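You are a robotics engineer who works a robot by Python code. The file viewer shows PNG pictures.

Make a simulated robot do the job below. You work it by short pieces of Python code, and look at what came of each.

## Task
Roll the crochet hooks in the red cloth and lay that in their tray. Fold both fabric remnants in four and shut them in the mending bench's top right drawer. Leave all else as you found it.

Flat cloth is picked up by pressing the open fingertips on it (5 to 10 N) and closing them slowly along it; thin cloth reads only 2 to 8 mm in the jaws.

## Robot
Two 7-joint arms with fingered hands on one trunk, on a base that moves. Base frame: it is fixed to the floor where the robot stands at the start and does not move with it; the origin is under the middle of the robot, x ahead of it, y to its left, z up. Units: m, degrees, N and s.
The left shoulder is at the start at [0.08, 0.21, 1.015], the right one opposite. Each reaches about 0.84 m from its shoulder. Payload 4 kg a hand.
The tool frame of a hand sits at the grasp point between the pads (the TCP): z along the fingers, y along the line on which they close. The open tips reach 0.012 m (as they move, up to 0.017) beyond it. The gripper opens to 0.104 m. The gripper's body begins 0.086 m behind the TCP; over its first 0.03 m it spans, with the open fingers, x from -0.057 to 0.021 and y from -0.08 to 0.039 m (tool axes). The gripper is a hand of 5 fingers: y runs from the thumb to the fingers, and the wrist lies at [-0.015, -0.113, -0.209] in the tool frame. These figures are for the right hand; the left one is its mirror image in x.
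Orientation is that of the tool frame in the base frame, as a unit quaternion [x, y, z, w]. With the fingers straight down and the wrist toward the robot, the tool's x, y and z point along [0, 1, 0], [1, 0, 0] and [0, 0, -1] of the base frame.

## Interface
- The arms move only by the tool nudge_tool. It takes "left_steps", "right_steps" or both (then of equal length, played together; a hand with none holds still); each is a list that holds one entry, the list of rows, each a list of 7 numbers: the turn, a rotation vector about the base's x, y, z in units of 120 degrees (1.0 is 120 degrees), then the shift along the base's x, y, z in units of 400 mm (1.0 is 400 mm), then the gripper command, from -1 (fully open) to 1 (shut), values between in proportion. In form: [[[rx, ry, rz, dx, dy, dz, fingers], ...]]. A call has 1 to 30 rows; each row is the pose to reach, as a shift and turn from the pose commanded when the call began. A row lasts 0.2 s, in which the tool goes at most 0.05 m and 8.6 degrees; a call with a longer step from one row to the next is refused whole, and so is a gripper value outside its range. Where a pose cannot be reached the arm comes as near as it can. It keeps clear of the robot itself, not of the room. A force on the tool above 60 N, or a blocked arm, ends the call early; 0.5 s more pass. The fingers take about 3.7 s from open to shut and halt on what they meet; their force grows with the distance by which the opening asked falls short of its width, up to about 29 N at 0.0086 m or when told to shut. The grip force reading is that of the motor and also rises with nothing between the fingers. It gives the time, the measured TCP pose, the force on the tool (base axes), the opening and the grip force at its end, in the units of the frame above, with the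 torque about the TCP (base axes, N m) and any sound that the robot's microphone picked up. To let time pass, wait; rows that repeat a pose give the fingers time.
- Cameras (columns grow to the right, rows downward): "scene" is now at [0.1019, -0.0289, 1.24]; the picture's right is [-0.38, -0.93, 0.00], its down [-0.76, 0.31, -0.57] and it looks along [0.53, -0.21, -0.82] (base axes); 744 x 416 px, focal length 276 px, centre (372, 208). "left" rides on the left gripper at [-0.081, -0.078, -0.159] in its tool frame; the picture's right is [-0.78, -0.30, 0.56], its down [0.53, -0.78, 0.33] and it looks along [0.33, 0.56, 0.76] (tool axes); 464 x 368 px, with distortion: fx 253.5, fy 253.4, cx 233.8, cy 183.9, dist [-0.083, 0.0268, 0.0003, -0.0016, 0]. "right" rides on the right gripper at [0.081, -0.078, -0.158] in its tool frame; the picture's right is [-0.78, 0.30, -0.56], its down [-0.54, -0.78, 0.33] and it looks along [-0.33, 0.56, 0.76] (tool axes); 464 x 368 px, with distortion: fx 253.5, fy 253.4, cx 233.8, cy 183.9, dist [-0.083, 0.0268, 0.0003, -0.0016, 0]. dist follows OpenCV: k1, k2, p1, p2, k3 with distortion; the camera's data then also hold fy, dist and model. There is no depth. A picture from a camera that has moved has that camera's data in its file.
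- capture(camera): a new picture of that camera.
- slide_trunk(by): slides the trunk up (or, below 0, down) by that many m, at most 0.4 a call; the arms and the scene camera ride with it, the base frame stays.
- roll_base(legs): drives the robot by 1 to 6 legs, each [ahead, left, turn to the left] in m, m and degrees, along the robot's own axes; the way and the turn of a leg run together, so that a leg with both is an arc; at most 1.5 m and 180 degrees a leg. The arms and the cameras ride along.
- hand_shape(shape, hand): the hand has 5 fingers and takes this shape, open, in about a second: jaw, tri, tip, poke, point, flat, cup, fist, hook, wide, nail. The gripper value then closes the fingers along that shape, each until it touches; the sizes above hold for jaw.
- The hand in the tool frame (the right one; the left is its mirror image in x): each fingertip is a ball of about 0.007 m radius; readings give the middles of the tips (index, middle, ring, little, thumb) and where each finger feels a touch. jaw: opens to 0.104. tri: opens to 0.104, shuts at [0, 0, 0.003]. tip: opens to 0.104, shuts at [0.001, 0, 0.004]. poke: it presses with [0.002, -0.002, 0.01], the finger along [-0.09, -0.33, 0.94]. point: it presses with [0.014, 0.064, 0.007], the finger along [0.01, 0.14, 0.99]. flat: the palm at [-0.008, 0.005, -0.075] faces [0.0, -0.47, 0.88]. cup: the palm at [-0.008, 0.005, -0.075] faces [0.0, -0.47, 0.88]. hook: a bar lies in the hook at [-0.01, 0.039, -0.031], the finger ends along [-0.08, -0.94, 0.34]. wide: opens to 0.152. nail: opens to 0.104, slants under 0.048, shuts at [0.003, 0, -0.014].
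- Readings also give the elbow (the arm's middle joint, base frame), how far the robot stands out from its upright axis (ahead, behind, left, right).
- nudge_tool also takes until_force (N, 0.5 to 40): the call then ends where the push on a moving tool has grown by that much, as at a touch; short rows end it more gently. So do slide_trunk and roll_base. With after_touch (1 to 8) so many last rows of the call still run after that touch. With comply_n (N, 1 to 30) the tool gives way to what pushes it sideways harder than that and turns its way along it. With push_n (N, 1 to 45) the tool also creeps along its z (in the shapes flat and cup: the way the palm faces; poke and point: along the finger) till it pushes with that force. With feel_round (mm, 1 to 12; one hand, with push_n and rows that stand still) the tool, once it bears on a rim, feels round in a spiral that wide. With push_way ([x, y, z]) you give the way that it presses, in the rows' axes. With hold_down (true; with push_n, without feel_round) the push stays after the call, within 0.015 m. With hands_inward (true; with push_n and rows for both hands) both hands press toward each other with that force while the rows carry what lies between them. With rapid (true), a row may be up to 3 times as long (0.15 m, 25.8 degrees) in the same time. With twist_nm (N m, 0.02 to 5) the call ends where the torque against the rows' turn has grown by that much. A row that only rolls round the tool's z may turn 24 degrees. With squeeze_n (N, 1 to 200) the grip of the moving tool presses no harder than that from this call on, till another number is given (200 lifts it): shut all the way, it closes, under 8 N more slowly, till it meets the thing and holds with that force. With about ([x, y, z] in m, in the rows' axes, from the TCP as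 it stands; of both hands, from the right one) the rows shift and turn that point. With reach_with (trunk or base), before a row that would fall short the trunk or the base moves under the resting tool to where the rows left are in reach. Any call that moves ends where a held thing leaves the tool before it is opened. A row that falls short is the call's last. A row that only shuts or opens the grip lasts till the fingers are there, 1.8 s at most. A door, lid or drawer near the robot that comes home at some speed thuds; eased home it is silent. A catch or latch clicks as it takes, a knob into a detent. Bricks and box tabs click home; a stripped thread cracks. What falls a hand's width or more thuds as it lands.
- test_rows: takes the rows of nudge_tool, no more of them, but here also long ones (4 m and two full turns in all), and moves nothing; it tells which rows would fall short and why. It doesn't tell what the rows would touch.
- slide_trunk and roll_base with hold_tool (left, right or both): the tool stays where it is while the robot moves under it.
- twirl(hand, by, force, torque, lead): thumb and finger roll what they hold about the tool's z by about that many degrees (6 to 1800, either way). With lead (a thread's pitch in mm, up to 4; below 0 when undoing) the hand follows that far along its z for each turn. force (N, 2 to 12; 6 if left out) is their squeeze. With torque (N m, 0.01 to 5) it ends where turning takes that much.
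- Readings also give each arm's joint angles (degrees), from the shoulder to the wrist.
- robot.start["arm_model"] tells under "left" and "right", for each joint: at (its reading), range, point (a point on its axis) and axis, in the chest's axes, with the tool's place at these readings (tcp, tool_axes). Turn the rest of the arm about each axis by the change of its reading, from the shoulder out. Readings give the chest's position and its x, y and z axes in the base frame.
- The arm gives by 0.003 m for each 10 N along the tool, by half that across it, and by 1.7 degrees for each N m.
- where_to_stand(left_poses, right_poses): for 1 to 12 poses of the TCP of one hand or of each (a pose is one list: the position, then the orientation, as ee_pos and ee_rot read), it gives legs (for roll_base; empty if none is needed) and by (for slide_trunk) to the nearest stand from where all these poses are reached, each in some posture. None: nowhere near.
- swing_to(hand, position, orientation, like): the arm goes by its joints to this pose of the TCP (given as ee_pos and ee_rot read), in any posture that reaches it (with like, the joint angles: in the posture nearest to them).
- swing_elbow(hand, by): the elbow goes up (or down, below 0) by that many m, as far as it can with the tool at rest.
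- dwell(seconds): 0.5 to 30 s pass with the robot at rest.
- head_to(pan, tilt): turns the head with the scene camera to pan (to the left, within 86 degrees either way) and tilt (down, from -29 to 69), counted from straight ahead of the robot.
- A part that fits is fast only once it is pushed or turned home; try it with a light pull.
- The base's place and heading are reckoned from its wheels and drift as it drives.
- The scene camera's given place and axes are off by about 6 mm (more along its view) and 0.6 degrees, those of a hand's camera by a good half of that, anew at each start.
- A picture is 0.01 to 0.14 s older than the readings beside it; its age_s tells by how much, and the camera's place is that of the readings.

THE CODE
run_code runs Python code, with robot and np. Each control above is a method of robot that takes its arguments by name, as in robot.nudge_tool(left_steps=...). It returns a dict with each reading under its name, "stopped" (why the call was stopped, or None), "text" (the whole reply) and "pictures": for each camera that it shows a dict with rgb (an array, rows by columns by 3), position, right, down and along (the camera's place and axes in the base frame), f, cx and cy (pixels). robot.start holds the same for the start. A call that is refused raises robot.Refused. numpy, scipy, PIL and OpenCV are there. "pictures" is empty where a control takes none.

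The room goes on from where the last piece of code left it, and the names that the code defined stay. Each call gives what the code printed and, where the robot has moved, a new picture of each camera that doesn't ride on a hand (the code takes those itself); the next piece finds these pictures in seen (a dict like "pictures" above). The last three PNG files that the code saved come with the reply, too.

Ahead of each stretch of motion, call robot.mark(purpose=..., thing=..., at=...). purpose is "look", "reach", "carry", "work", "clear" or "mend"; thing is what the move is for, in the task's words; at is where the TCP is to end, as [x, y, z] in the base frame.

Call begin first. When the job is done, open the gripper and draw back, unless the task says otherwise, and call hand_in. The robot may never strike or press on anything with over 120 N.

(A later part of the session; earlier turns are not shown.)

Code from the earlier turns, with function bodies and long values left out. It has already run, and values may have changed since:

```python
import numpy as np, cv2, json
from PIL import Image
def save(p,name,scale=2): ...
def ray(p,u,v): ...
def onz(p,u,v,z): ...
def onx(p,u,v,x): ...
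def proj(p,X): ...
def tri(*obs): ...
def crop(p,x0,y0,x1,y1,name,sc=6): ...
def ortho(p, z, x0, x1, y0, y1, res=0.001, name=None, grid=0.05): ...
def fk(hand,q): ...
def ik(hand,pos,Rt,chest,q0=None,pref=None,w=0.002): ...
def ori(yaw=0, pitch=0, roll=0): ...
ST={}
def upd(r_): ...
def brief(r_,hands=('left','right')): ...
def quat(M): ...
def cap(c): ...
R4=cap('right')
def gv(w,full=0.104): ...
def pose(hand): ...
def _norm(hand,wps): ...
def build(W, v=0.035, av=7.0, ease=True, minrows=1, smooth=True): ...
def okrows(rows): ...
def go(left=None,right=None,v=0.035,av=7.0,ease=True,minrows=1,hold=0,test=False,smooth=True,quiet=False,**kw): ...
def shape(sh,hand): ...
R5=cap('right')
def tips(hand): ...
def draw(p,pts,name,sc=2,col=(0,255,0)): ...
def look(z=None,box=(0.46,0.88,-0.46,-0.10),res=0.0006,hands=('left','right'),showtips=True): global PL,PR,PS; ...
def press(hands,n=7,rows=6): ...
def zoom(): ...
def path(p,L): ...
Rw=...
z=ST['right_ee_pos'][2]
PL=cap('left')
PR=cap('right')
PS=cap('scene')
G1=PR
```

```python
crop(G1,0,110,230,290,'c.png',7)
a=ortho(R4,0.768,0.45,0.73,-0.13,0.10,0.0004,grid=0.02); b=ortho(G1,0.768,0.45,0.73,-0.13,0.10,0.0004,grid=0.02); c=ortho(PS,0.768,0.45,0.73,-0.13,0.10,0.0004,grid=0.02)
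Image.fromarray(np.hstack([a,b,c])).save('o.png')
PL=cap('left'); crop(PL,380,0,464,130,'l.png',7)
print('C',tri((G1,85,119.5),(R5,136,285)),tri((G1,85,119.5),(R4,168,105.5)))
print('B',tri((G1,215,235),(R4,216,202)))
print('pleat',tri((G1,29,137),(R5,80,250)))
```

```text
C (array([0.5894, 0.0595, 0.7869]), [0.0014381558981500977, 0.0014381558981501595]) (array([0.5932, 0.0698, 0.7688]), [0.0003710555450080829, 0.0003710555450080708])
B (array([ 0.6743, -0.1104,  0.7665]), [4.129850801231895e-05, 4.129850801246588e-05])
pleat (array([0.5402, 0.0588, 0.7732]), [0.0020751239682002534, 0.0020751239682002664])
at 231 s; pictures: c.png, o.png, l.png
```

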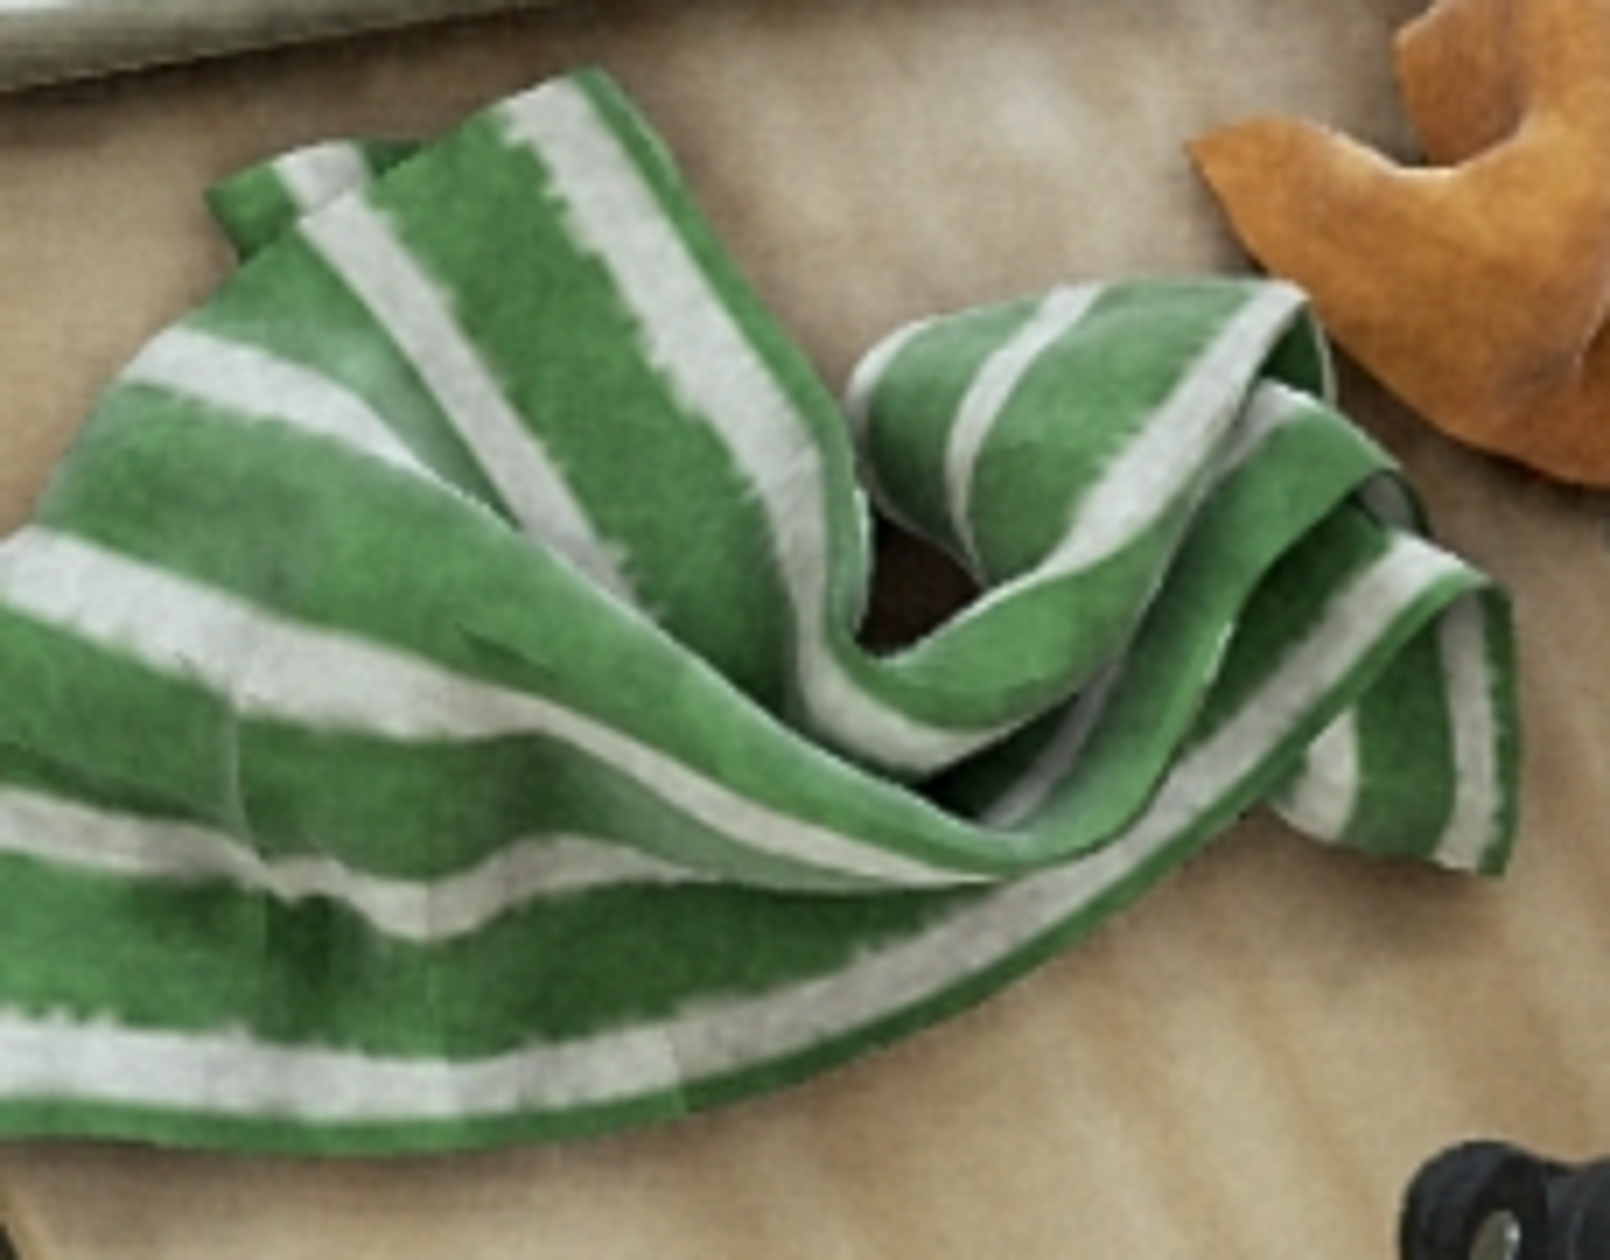

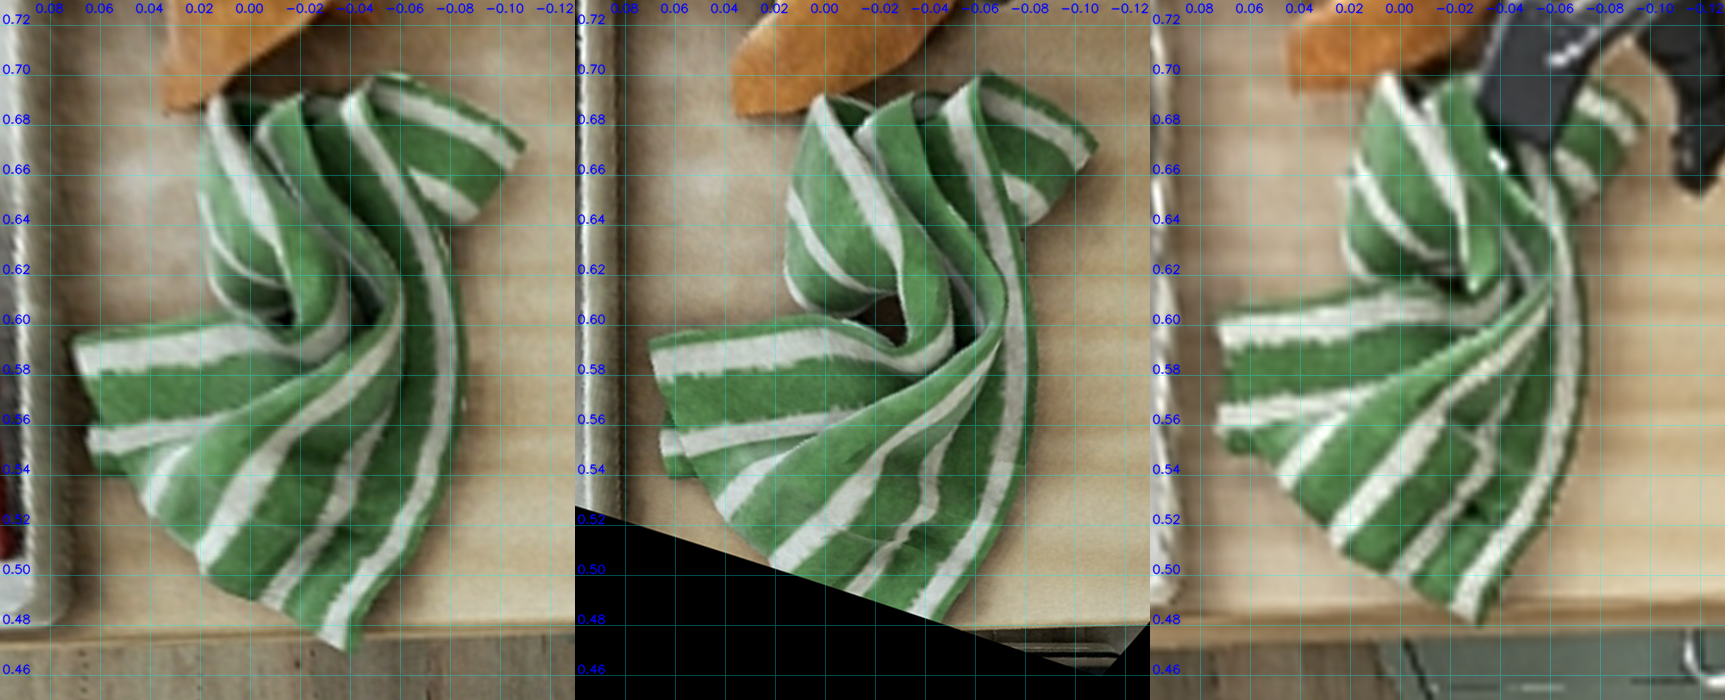

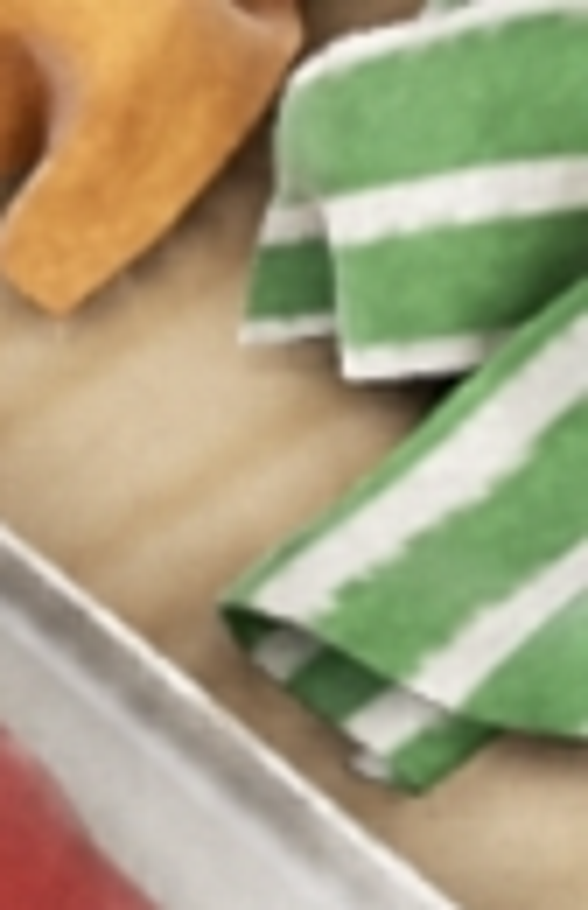

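```python
shape('tip','right')
u=np.array([np.cos(np.radians(-34)),np.sin(np.radians(-34)),0])
th=np.array([0.670,-0.095,0]); c=th+u*0.028
Rw=[(np.r_[c[:2],0.83],ori(-25),gv(0.045)),(np.r_[c[:2],0.80],ori(-34),gv(0.042))]
go(right=Rw,test=True)
r_=go(right=Rw,v=[0.02,0.012],hold=2)
def look1(hand,z,box,res=0.0005,sc=2):
    global PL,PR
    p=cap(hand)
    if hand=='left':PL=p
    else:PR=p
    T=tips(hand)[[0,4]]; T2=T.copy(); T2[:,2]=z
    draw(p,np.vstack([T,T2]),'h.png',sc)
    o=ortho(p,z,*box,res,grid=0.02)
    for t in T: cv2.circle(o,(int((box[3]-t[1])/res),int((box[1]-t[0])/res)),int(0.007/res),(255,0,255),1)
    Image.fromarray(o).save('o.png')
look1('right',0.763,(0.52,0.80,-0.22,0.06))
```

```text
every row is in reach
right fingertips at the last pose, as now bent (base frame): [[0.741, -0.141, 0.796], [0.685, -0.115, 0.845], [0.673, -0.127, 0.851], [0.666, -0.135, 0.859], [0.644, -0.077, 0.797]]
t 236.1 stopped None {}
  right pos [ 0.693  -0.1098  0.7996] F [0.0, -2.3, -0.4] w 0.0422 gf 0.0 q [-3.9, 46.9, -60.8, 62.5, 2.7, -89.3, 89.0] elb [0.426, -0.312, 0.995]
  extra {'left_mean force': [-0.38, 1.4, 1.84], 'right_mean force': [-0.36, -1.8, -0.38], "right joints allow a turn about the tool's z of": [60.0, -150.0]}
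at 236 s; pictures: scene, h.png, o.png
```

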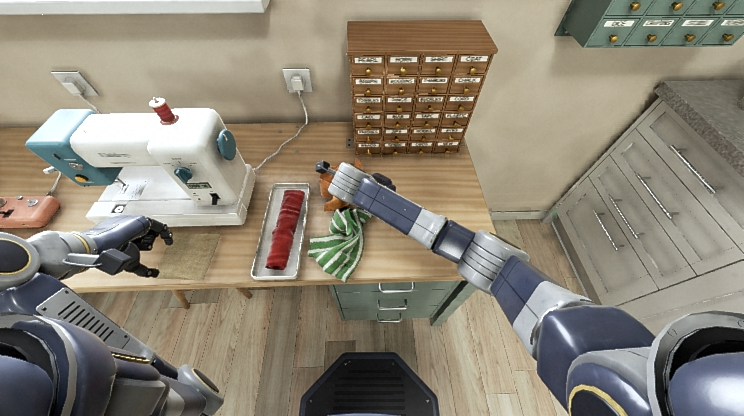

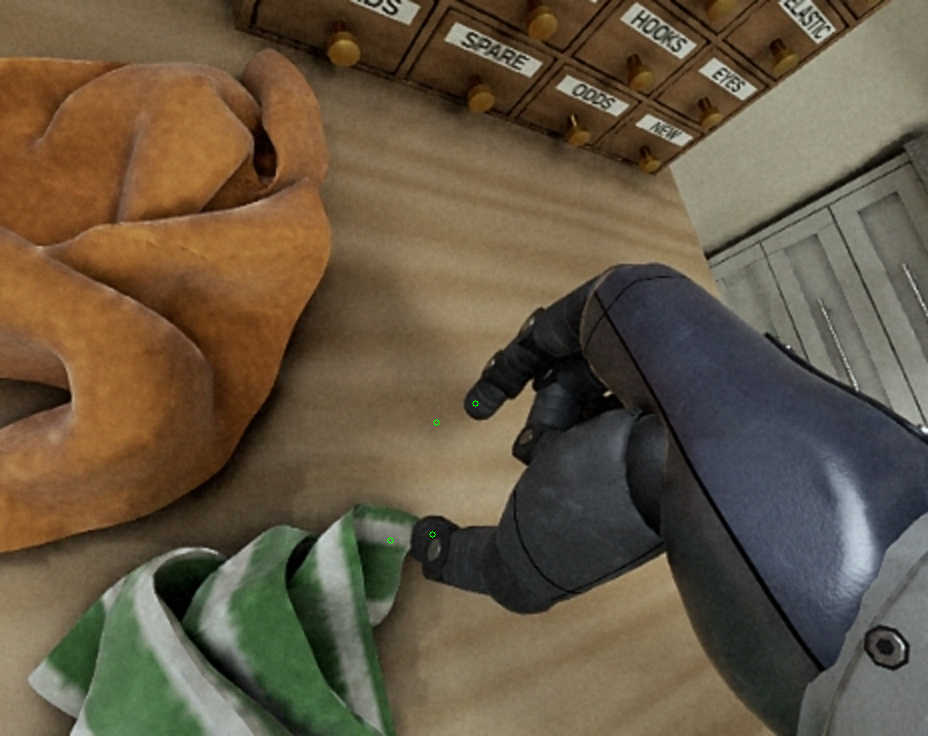

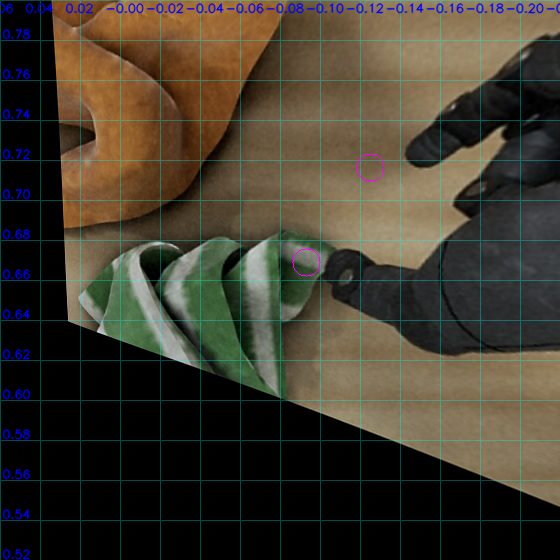

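```python
robot.mark(purpose='work',thing='striped fabric remnant',at=[0.70,-0.18,0.772])
r_=go(right=[([0.688,-0.110,0.776],ori(-34,1.5))],v=0.008)
r_=press(['right'],5,5)
p=pose('right')[0]
r_=go(right=[(p+[0.010,-0.068,0],None)],v=0.008,push_n=5)
look1('right',0.763,(0.52,0.80,-0.26,0.02)); PS=cap('scene'); crop(PS,280,150,440,290,'c.png',6)
```

```text
t 237.5 stopped None {}
  right pos [ 0.6875 -0.1107  0.7756] F [0.5, -0.7, -0.7] w 0.0422 gf 0.0 q [-4.2, 44.3, -62.2, 61.1, -0.4, -86.6, 91.8] elb [0.417, -0.312, 0.985]
  extra {"right joints allow a turn about the tool's z of": [50.0, -160.0]}
t 238.7 stopped None {}
  right pos [ 0.6889 -0.1102  0.7728] F [-1.3, -1.3, 5.8] w 0.0422 gf 0.1 q [-4.5, 44.3, -61.9, 60.2, -0.3, -85.7, 91.8] elb [0.417, -0.311, 0.985]
  extra {'left_mean force': [-0.33, 1.37, 1.82], 'right_mean force': [-0.63, -1.29, 3.47], "right joints allow a turn about the tool's z of": [50.0, -150.0]}
t 241.3 stopped None {}
  right pos [ 0.6984 -0.1777  0.7732] F [0.5, 1.3, 4.2] w 0.0428 gf 0.1 q [8.5, 39.9, -63.0, 67.7, -3.2, -83.2, 84.2] elb [0.394, -0.354, 0.971]
  extra {"right joints allow a turn about the tool's z of": [70.0, -150.0]}
at 241 s; pictures: scene, h.png, o.png, c.png
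```

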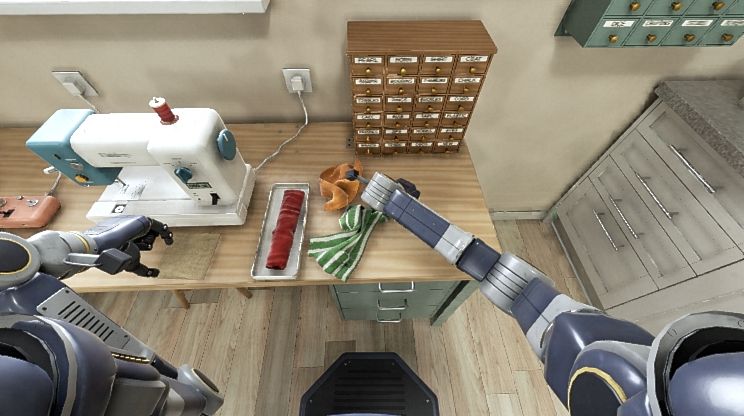

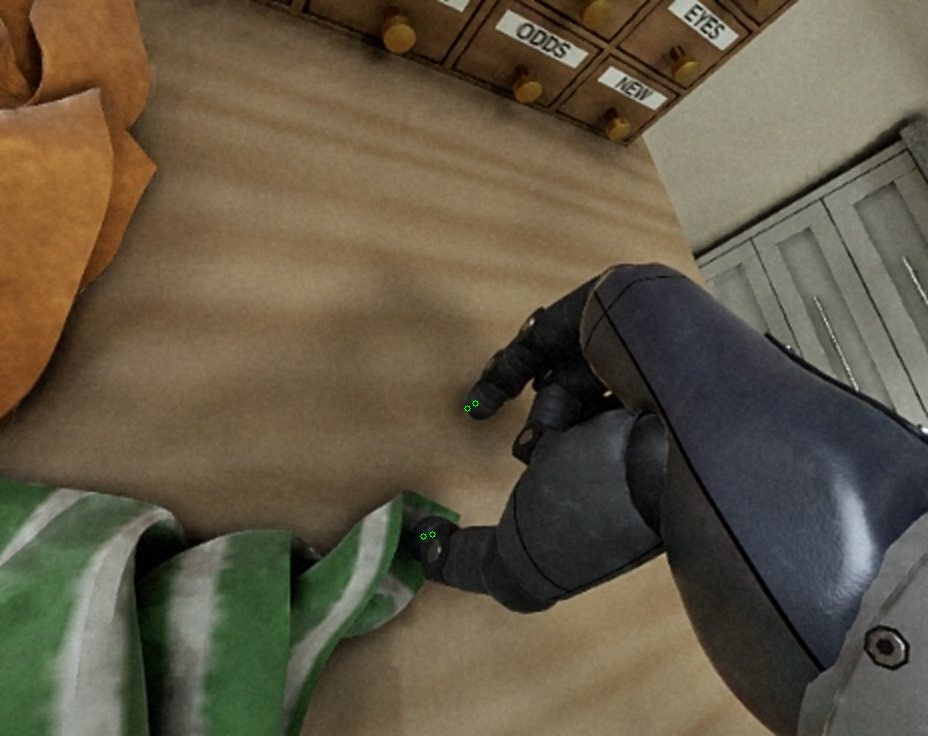

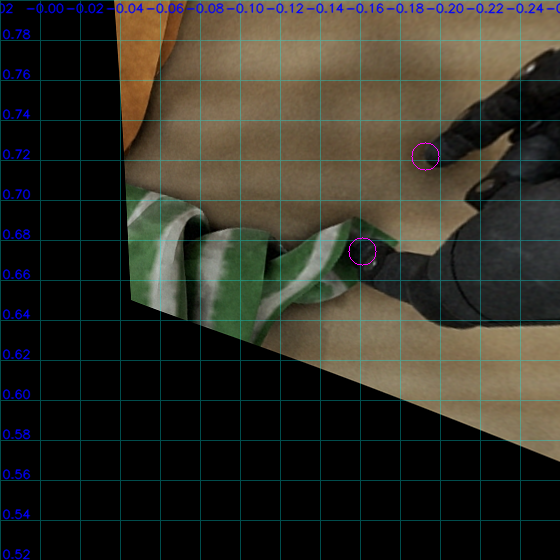

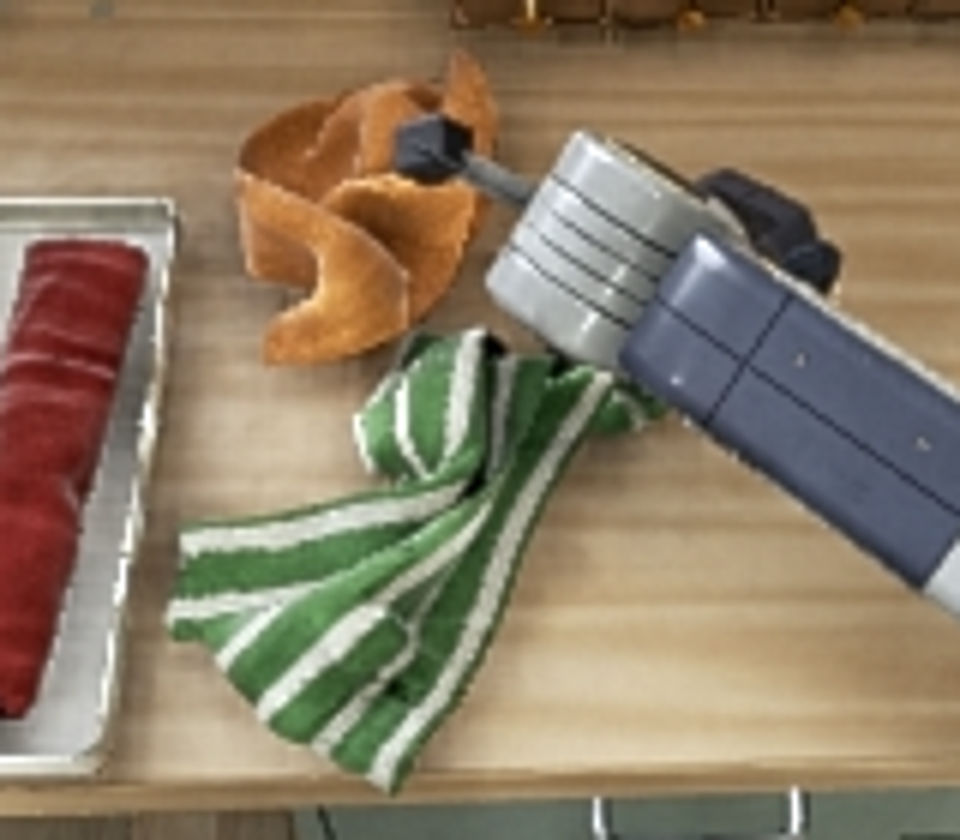

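```python
robot.mark(purpose='reach',thing='striped fabric remnant',at=[0.675,-0.155,0.772])
r_=go(right=[([0.700,-0.180,0.795],None),([0.675,-0.158,0.815],ori(45,0),gv(0.04))],v=[0.008,0.02])
look1('right',0.768,(0.54,0.78,-0.24,0.02)); G2=PR; PS=cap('scene'); crop(PS,280,150,440,290,'c.png',6)
```

```text
t 245.2 stopped None {}
  right pos [ 0.675  -0.1591  0.8123] F [0.2, -1.2, -0.7] w 0.0411 gf 0.1 q [35.7, 47.6, -78.9, 80.1, 50.0, -54.0, -6.5] elb [0.38, -0.453, 1.001]
  extra {"right joints allow a turn about the tool's z of": [170.0, -100.0]}
at 245 s; pictures: scene, h.png, o.png, c.png
```

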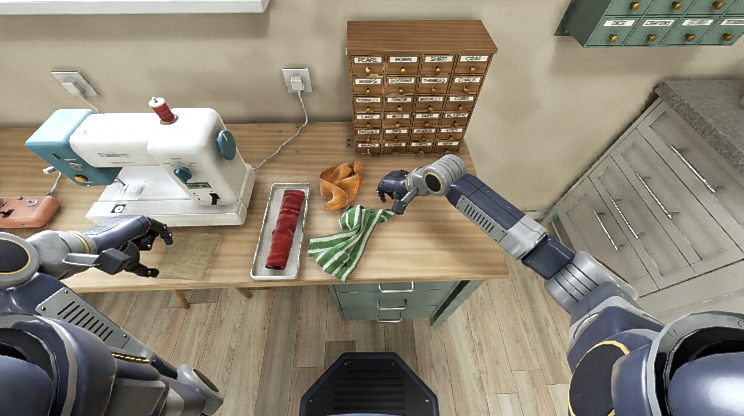

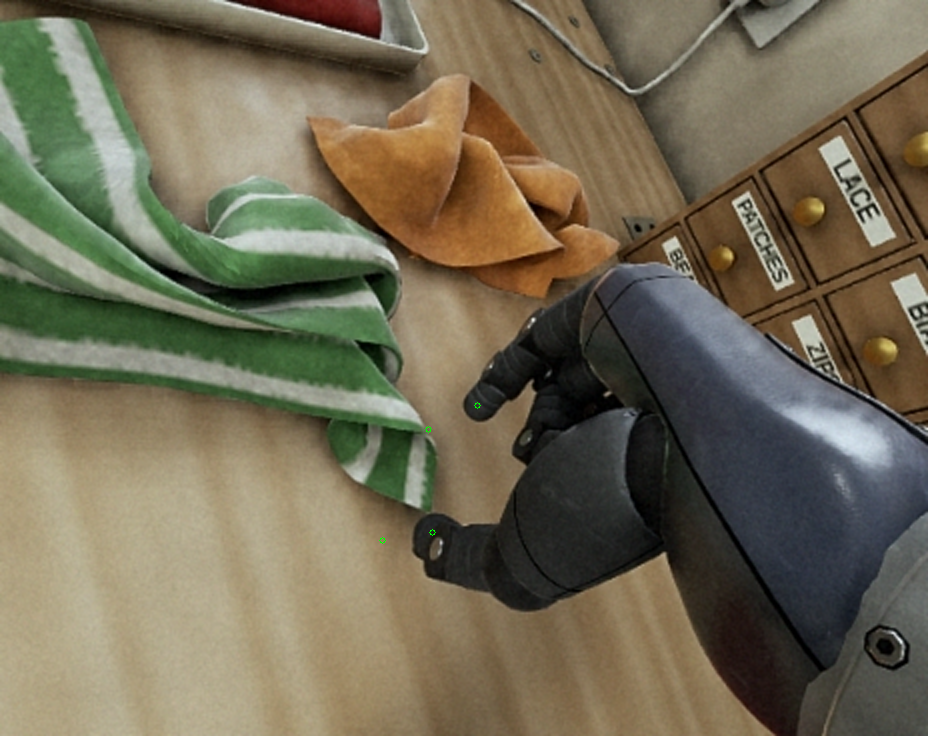

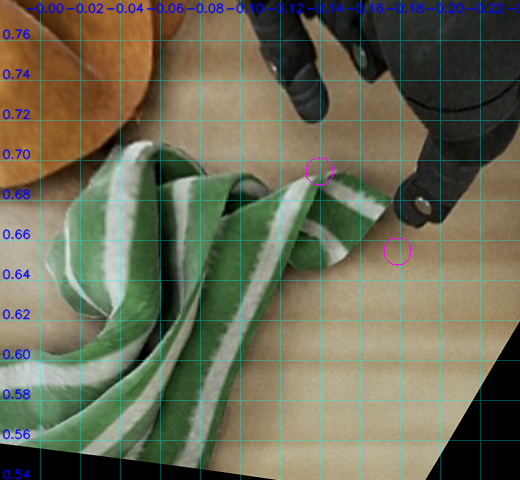

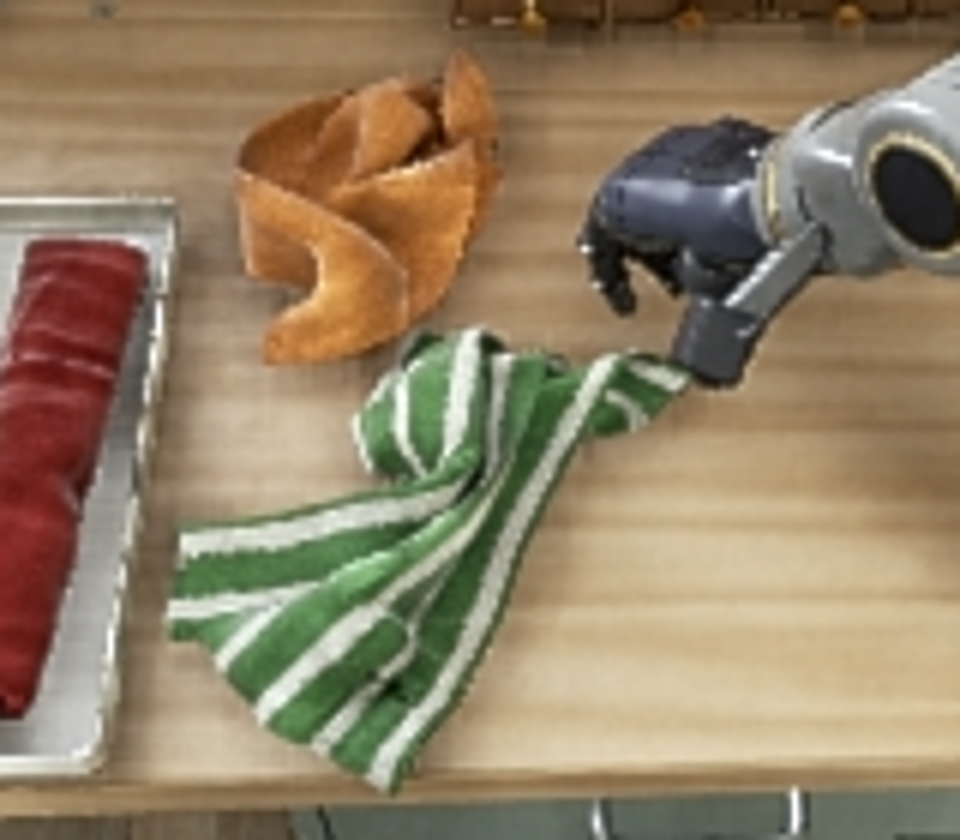

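```python
r_=go(right=[([0.684,-0.149,0.795],ori(40,0),gv(0.036)),([0.684,-0.149,0.775],None,gv(0.036))],v=0.008)
robot.mark(purpose='work',thing='striped fabric remnant',at=[0.57,-0.30,0.80])
r_=press(['right'],5,4)
r_=go(right=[(None,None,1.0)],minrows=7,ease=False,hold=1,push_n=5,squeeze_n=12); print(r_['right_fingertips'])
look1('right',0.768,(0.54,0.78,-0.24,0.02),sc=3)
```

```text
t 247.1 stopped None {}
  right pos [ 0.6838 -0.1493  0.7742] F [0.1, -1.2, 0.1] w 0.0364 gf 0.0 q [31.3, 44.6, -78.1, 73.5, 44.5, -49.5, -1.5] elb [0.381, -0.434, 0.989]
  extra {"right joints allow a turn about the tool's z of": [140.0, -80.0]}
t 248.1 stopped None {}
  right pos [ 0.684  -0.1493  0.7719] F [-1.5, -0.7, 5.0] w 0.0367 gf 0.1 q [31.4, 44.1, -78.1, 73.2, 44.4, -48.7, -2.0] elb [0.379, -0.433, 0.988]
  extra {'left_mean force': [-0.04, 1.12, 1.61], 'right_mean force': [-0.94, -0.61, 2.87], 'right_touch': [[0.0026, 0.0267, 0.0121], None, None, None, [0.0045, -0.0287, 0.0124]], "right joints allow a turn about the tool's z of": [140.0, -80.0]}
t 251.2 stopped None {}
  right pos [ 0.6838 -0.1492  0.7699] F [-1.8, -1.3, 5.5] w 0.0129 gf 11.8 q [31.3, 44.0, -78.0, 72.9, 44.3, -48.6, -2.1] elb [0.379, -0.432, 0.987]
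  extra {'left_mean force': [-0.23, 0.91, 1.37], 'right_mean force': [-1.21, -1.37, 4.66], 'right_touch': [[0.005, 0.0072, 0.0096], None, None, None, [0.0039, -0.0092, 0.0097]], "right joints allow a turn about the tool's z of": [140.0, -80.0]}
[[0.0023, 0.0068, 0.0008], [-0.008, -0.003, -0.058], [-0.0251, -0.0052, -0.0641], [-0.0372, -0.0062, -0.0707], [0.0013, -0.007, 0.0012]]
at 251 s; pictures: scene, h.png, o.png
```

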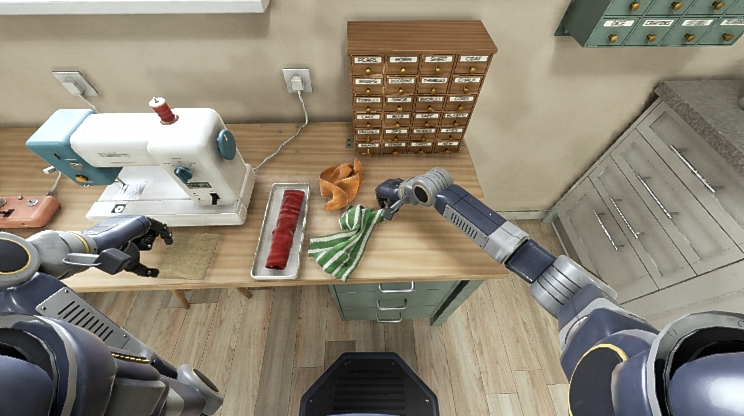

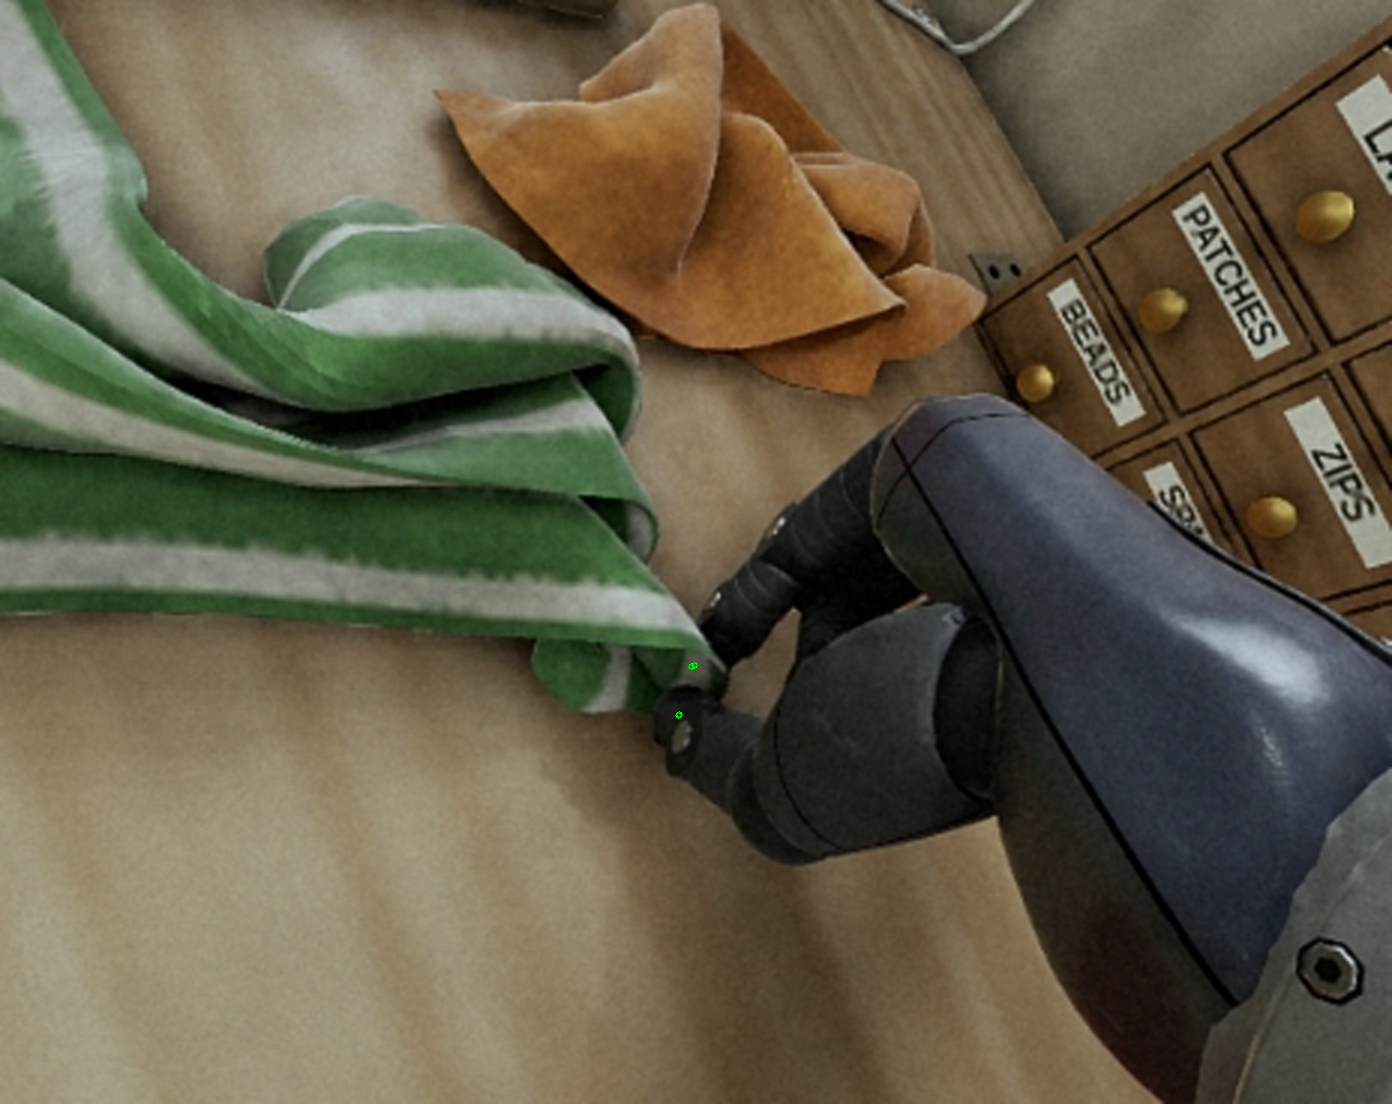

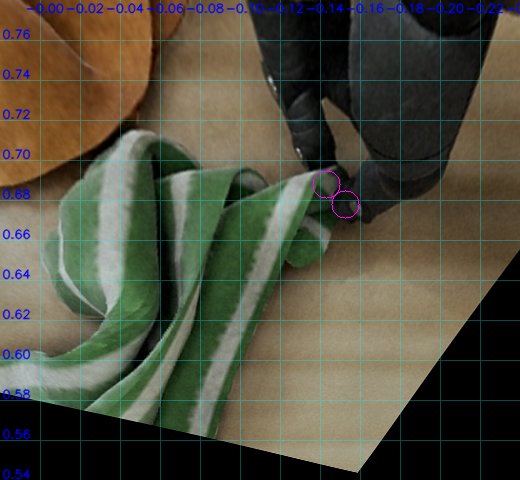

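```python
r_=go(right=[([0.684,-0.153,0.79],None),([0.67,-0.185,0.82],ori(45))],v=0.008); print(r_['right_fingertips'])
look1('right',0.768,(0.46,0.78,-0.24,0.08),sc=3); PS=cap('scene'); crop(PS,280,150,440,290,'c.png',6)
```

```text
t 254.3 stopped None {}
  right pos [ 0.6699 -0.1849  0.8179] F [0.0, -1.4, -1.1] w 0.0129 gf 11.9 q [40.2, 46.4, -77.8, 82.4, 51.4, -56.9, -10.3] elb [0.365, -0.463, 0.996]
  extra {"right joints allow a turn about the tool's z of": [180.0, -110.0]}
[[0.0023, 0.0068, 0.0008], [-0.0085, -0.0022, -0.0581], [-0.0249, -0.0038, -0.066], [-0.0372, -0.0062, -0.0707], [-0.0002, -0.0064, 0.0007]]
at 254 s; pictures: scene, h.png, o.png, c.png
```

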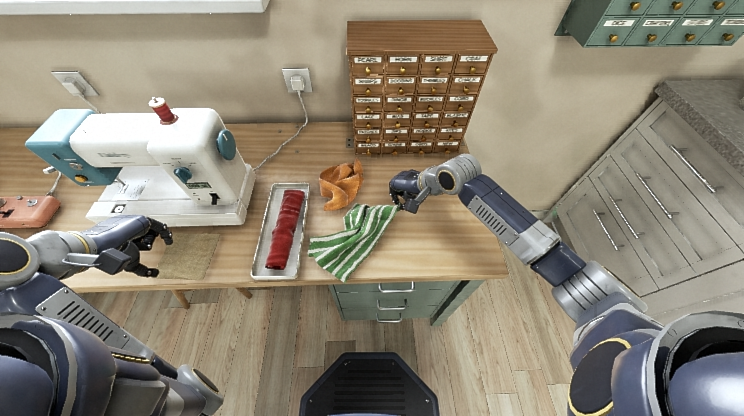

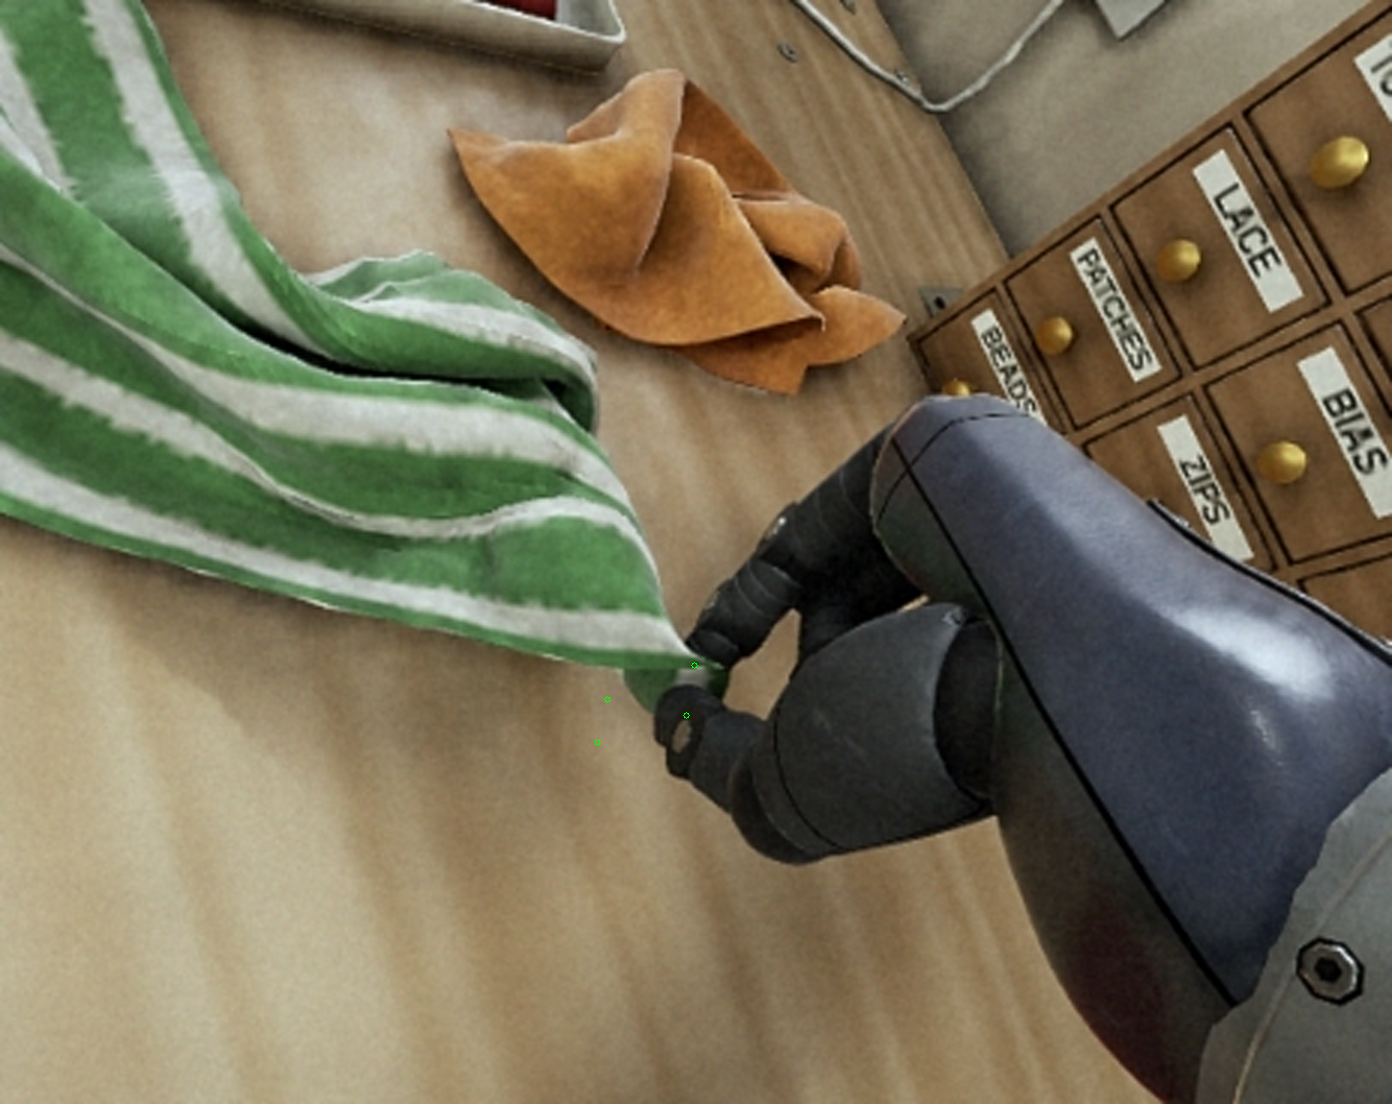

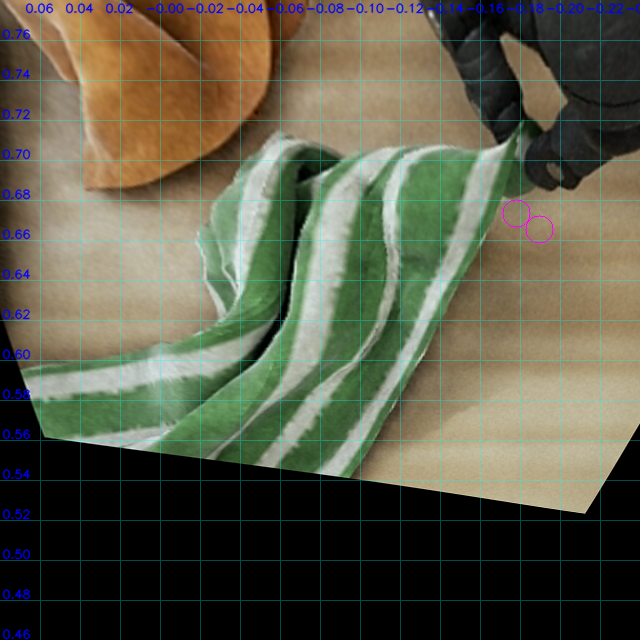

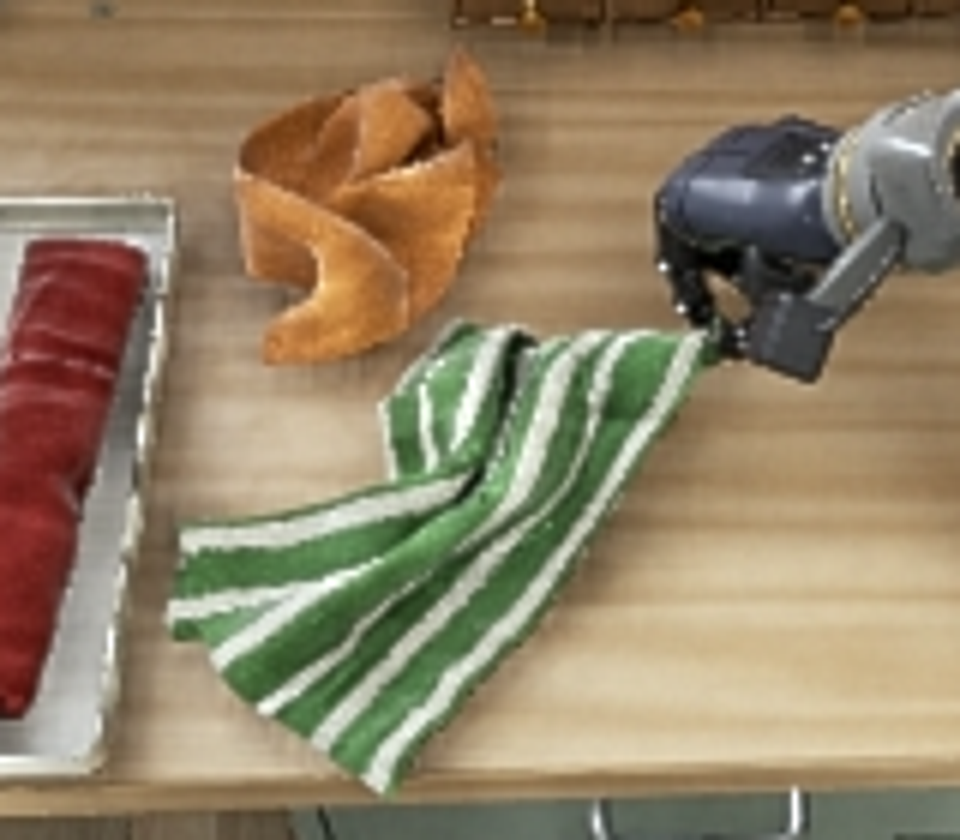

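```python
robot.mark(purpose='reach',thing='striped fabric remnant',at=[0.535,-0.11,0.772])
Rw=[([0.645,-0.26,0.815],ori(35)),([0.615,-0.345,0.80],ori(25))]
Lw=[([0.50,0.10,0.91],ori(0),gv(0.045)),([0.535,-0.10,0.83],ori(0),gv(0.042))]
r_=go(left=Lw,right=Rw,v=0.025)
look1('left',0.763,(0.46,0.76,-0.30,0.06),sc=2); PS=cap('scene'); crop(PS,280,150,500,300,'c.png',5)
```

```text
t 259.5 stopped None {}
  left pos [ 0.5352 -0.0994  0.8305] F [-0.5, -0.4, 0.4] w 0.0422 gf 0.1 q [18.1, 16.5, -71.5, 106.0, -14.3, -89.1, 52.9] elb [0.281, 0.153, 0.917]
  right pos [ 0.615  -0.3452  0.7995] F [0.1, -0.8, -0.8] w 0.0129 gf 11.7 q [77.8, 37.5, -88.5, 95.2, 45.4, -58.9, -12.8] elb [0.233, -0.492, 0.968]
  extra {"left joints allow a turn about the tool's z of": [240.0, -40.0], "right joints allow a turn about the tool's z of": [120.0, -170.0]}
at 260 s; pictures: scene, h.png, o.png, c.png
```

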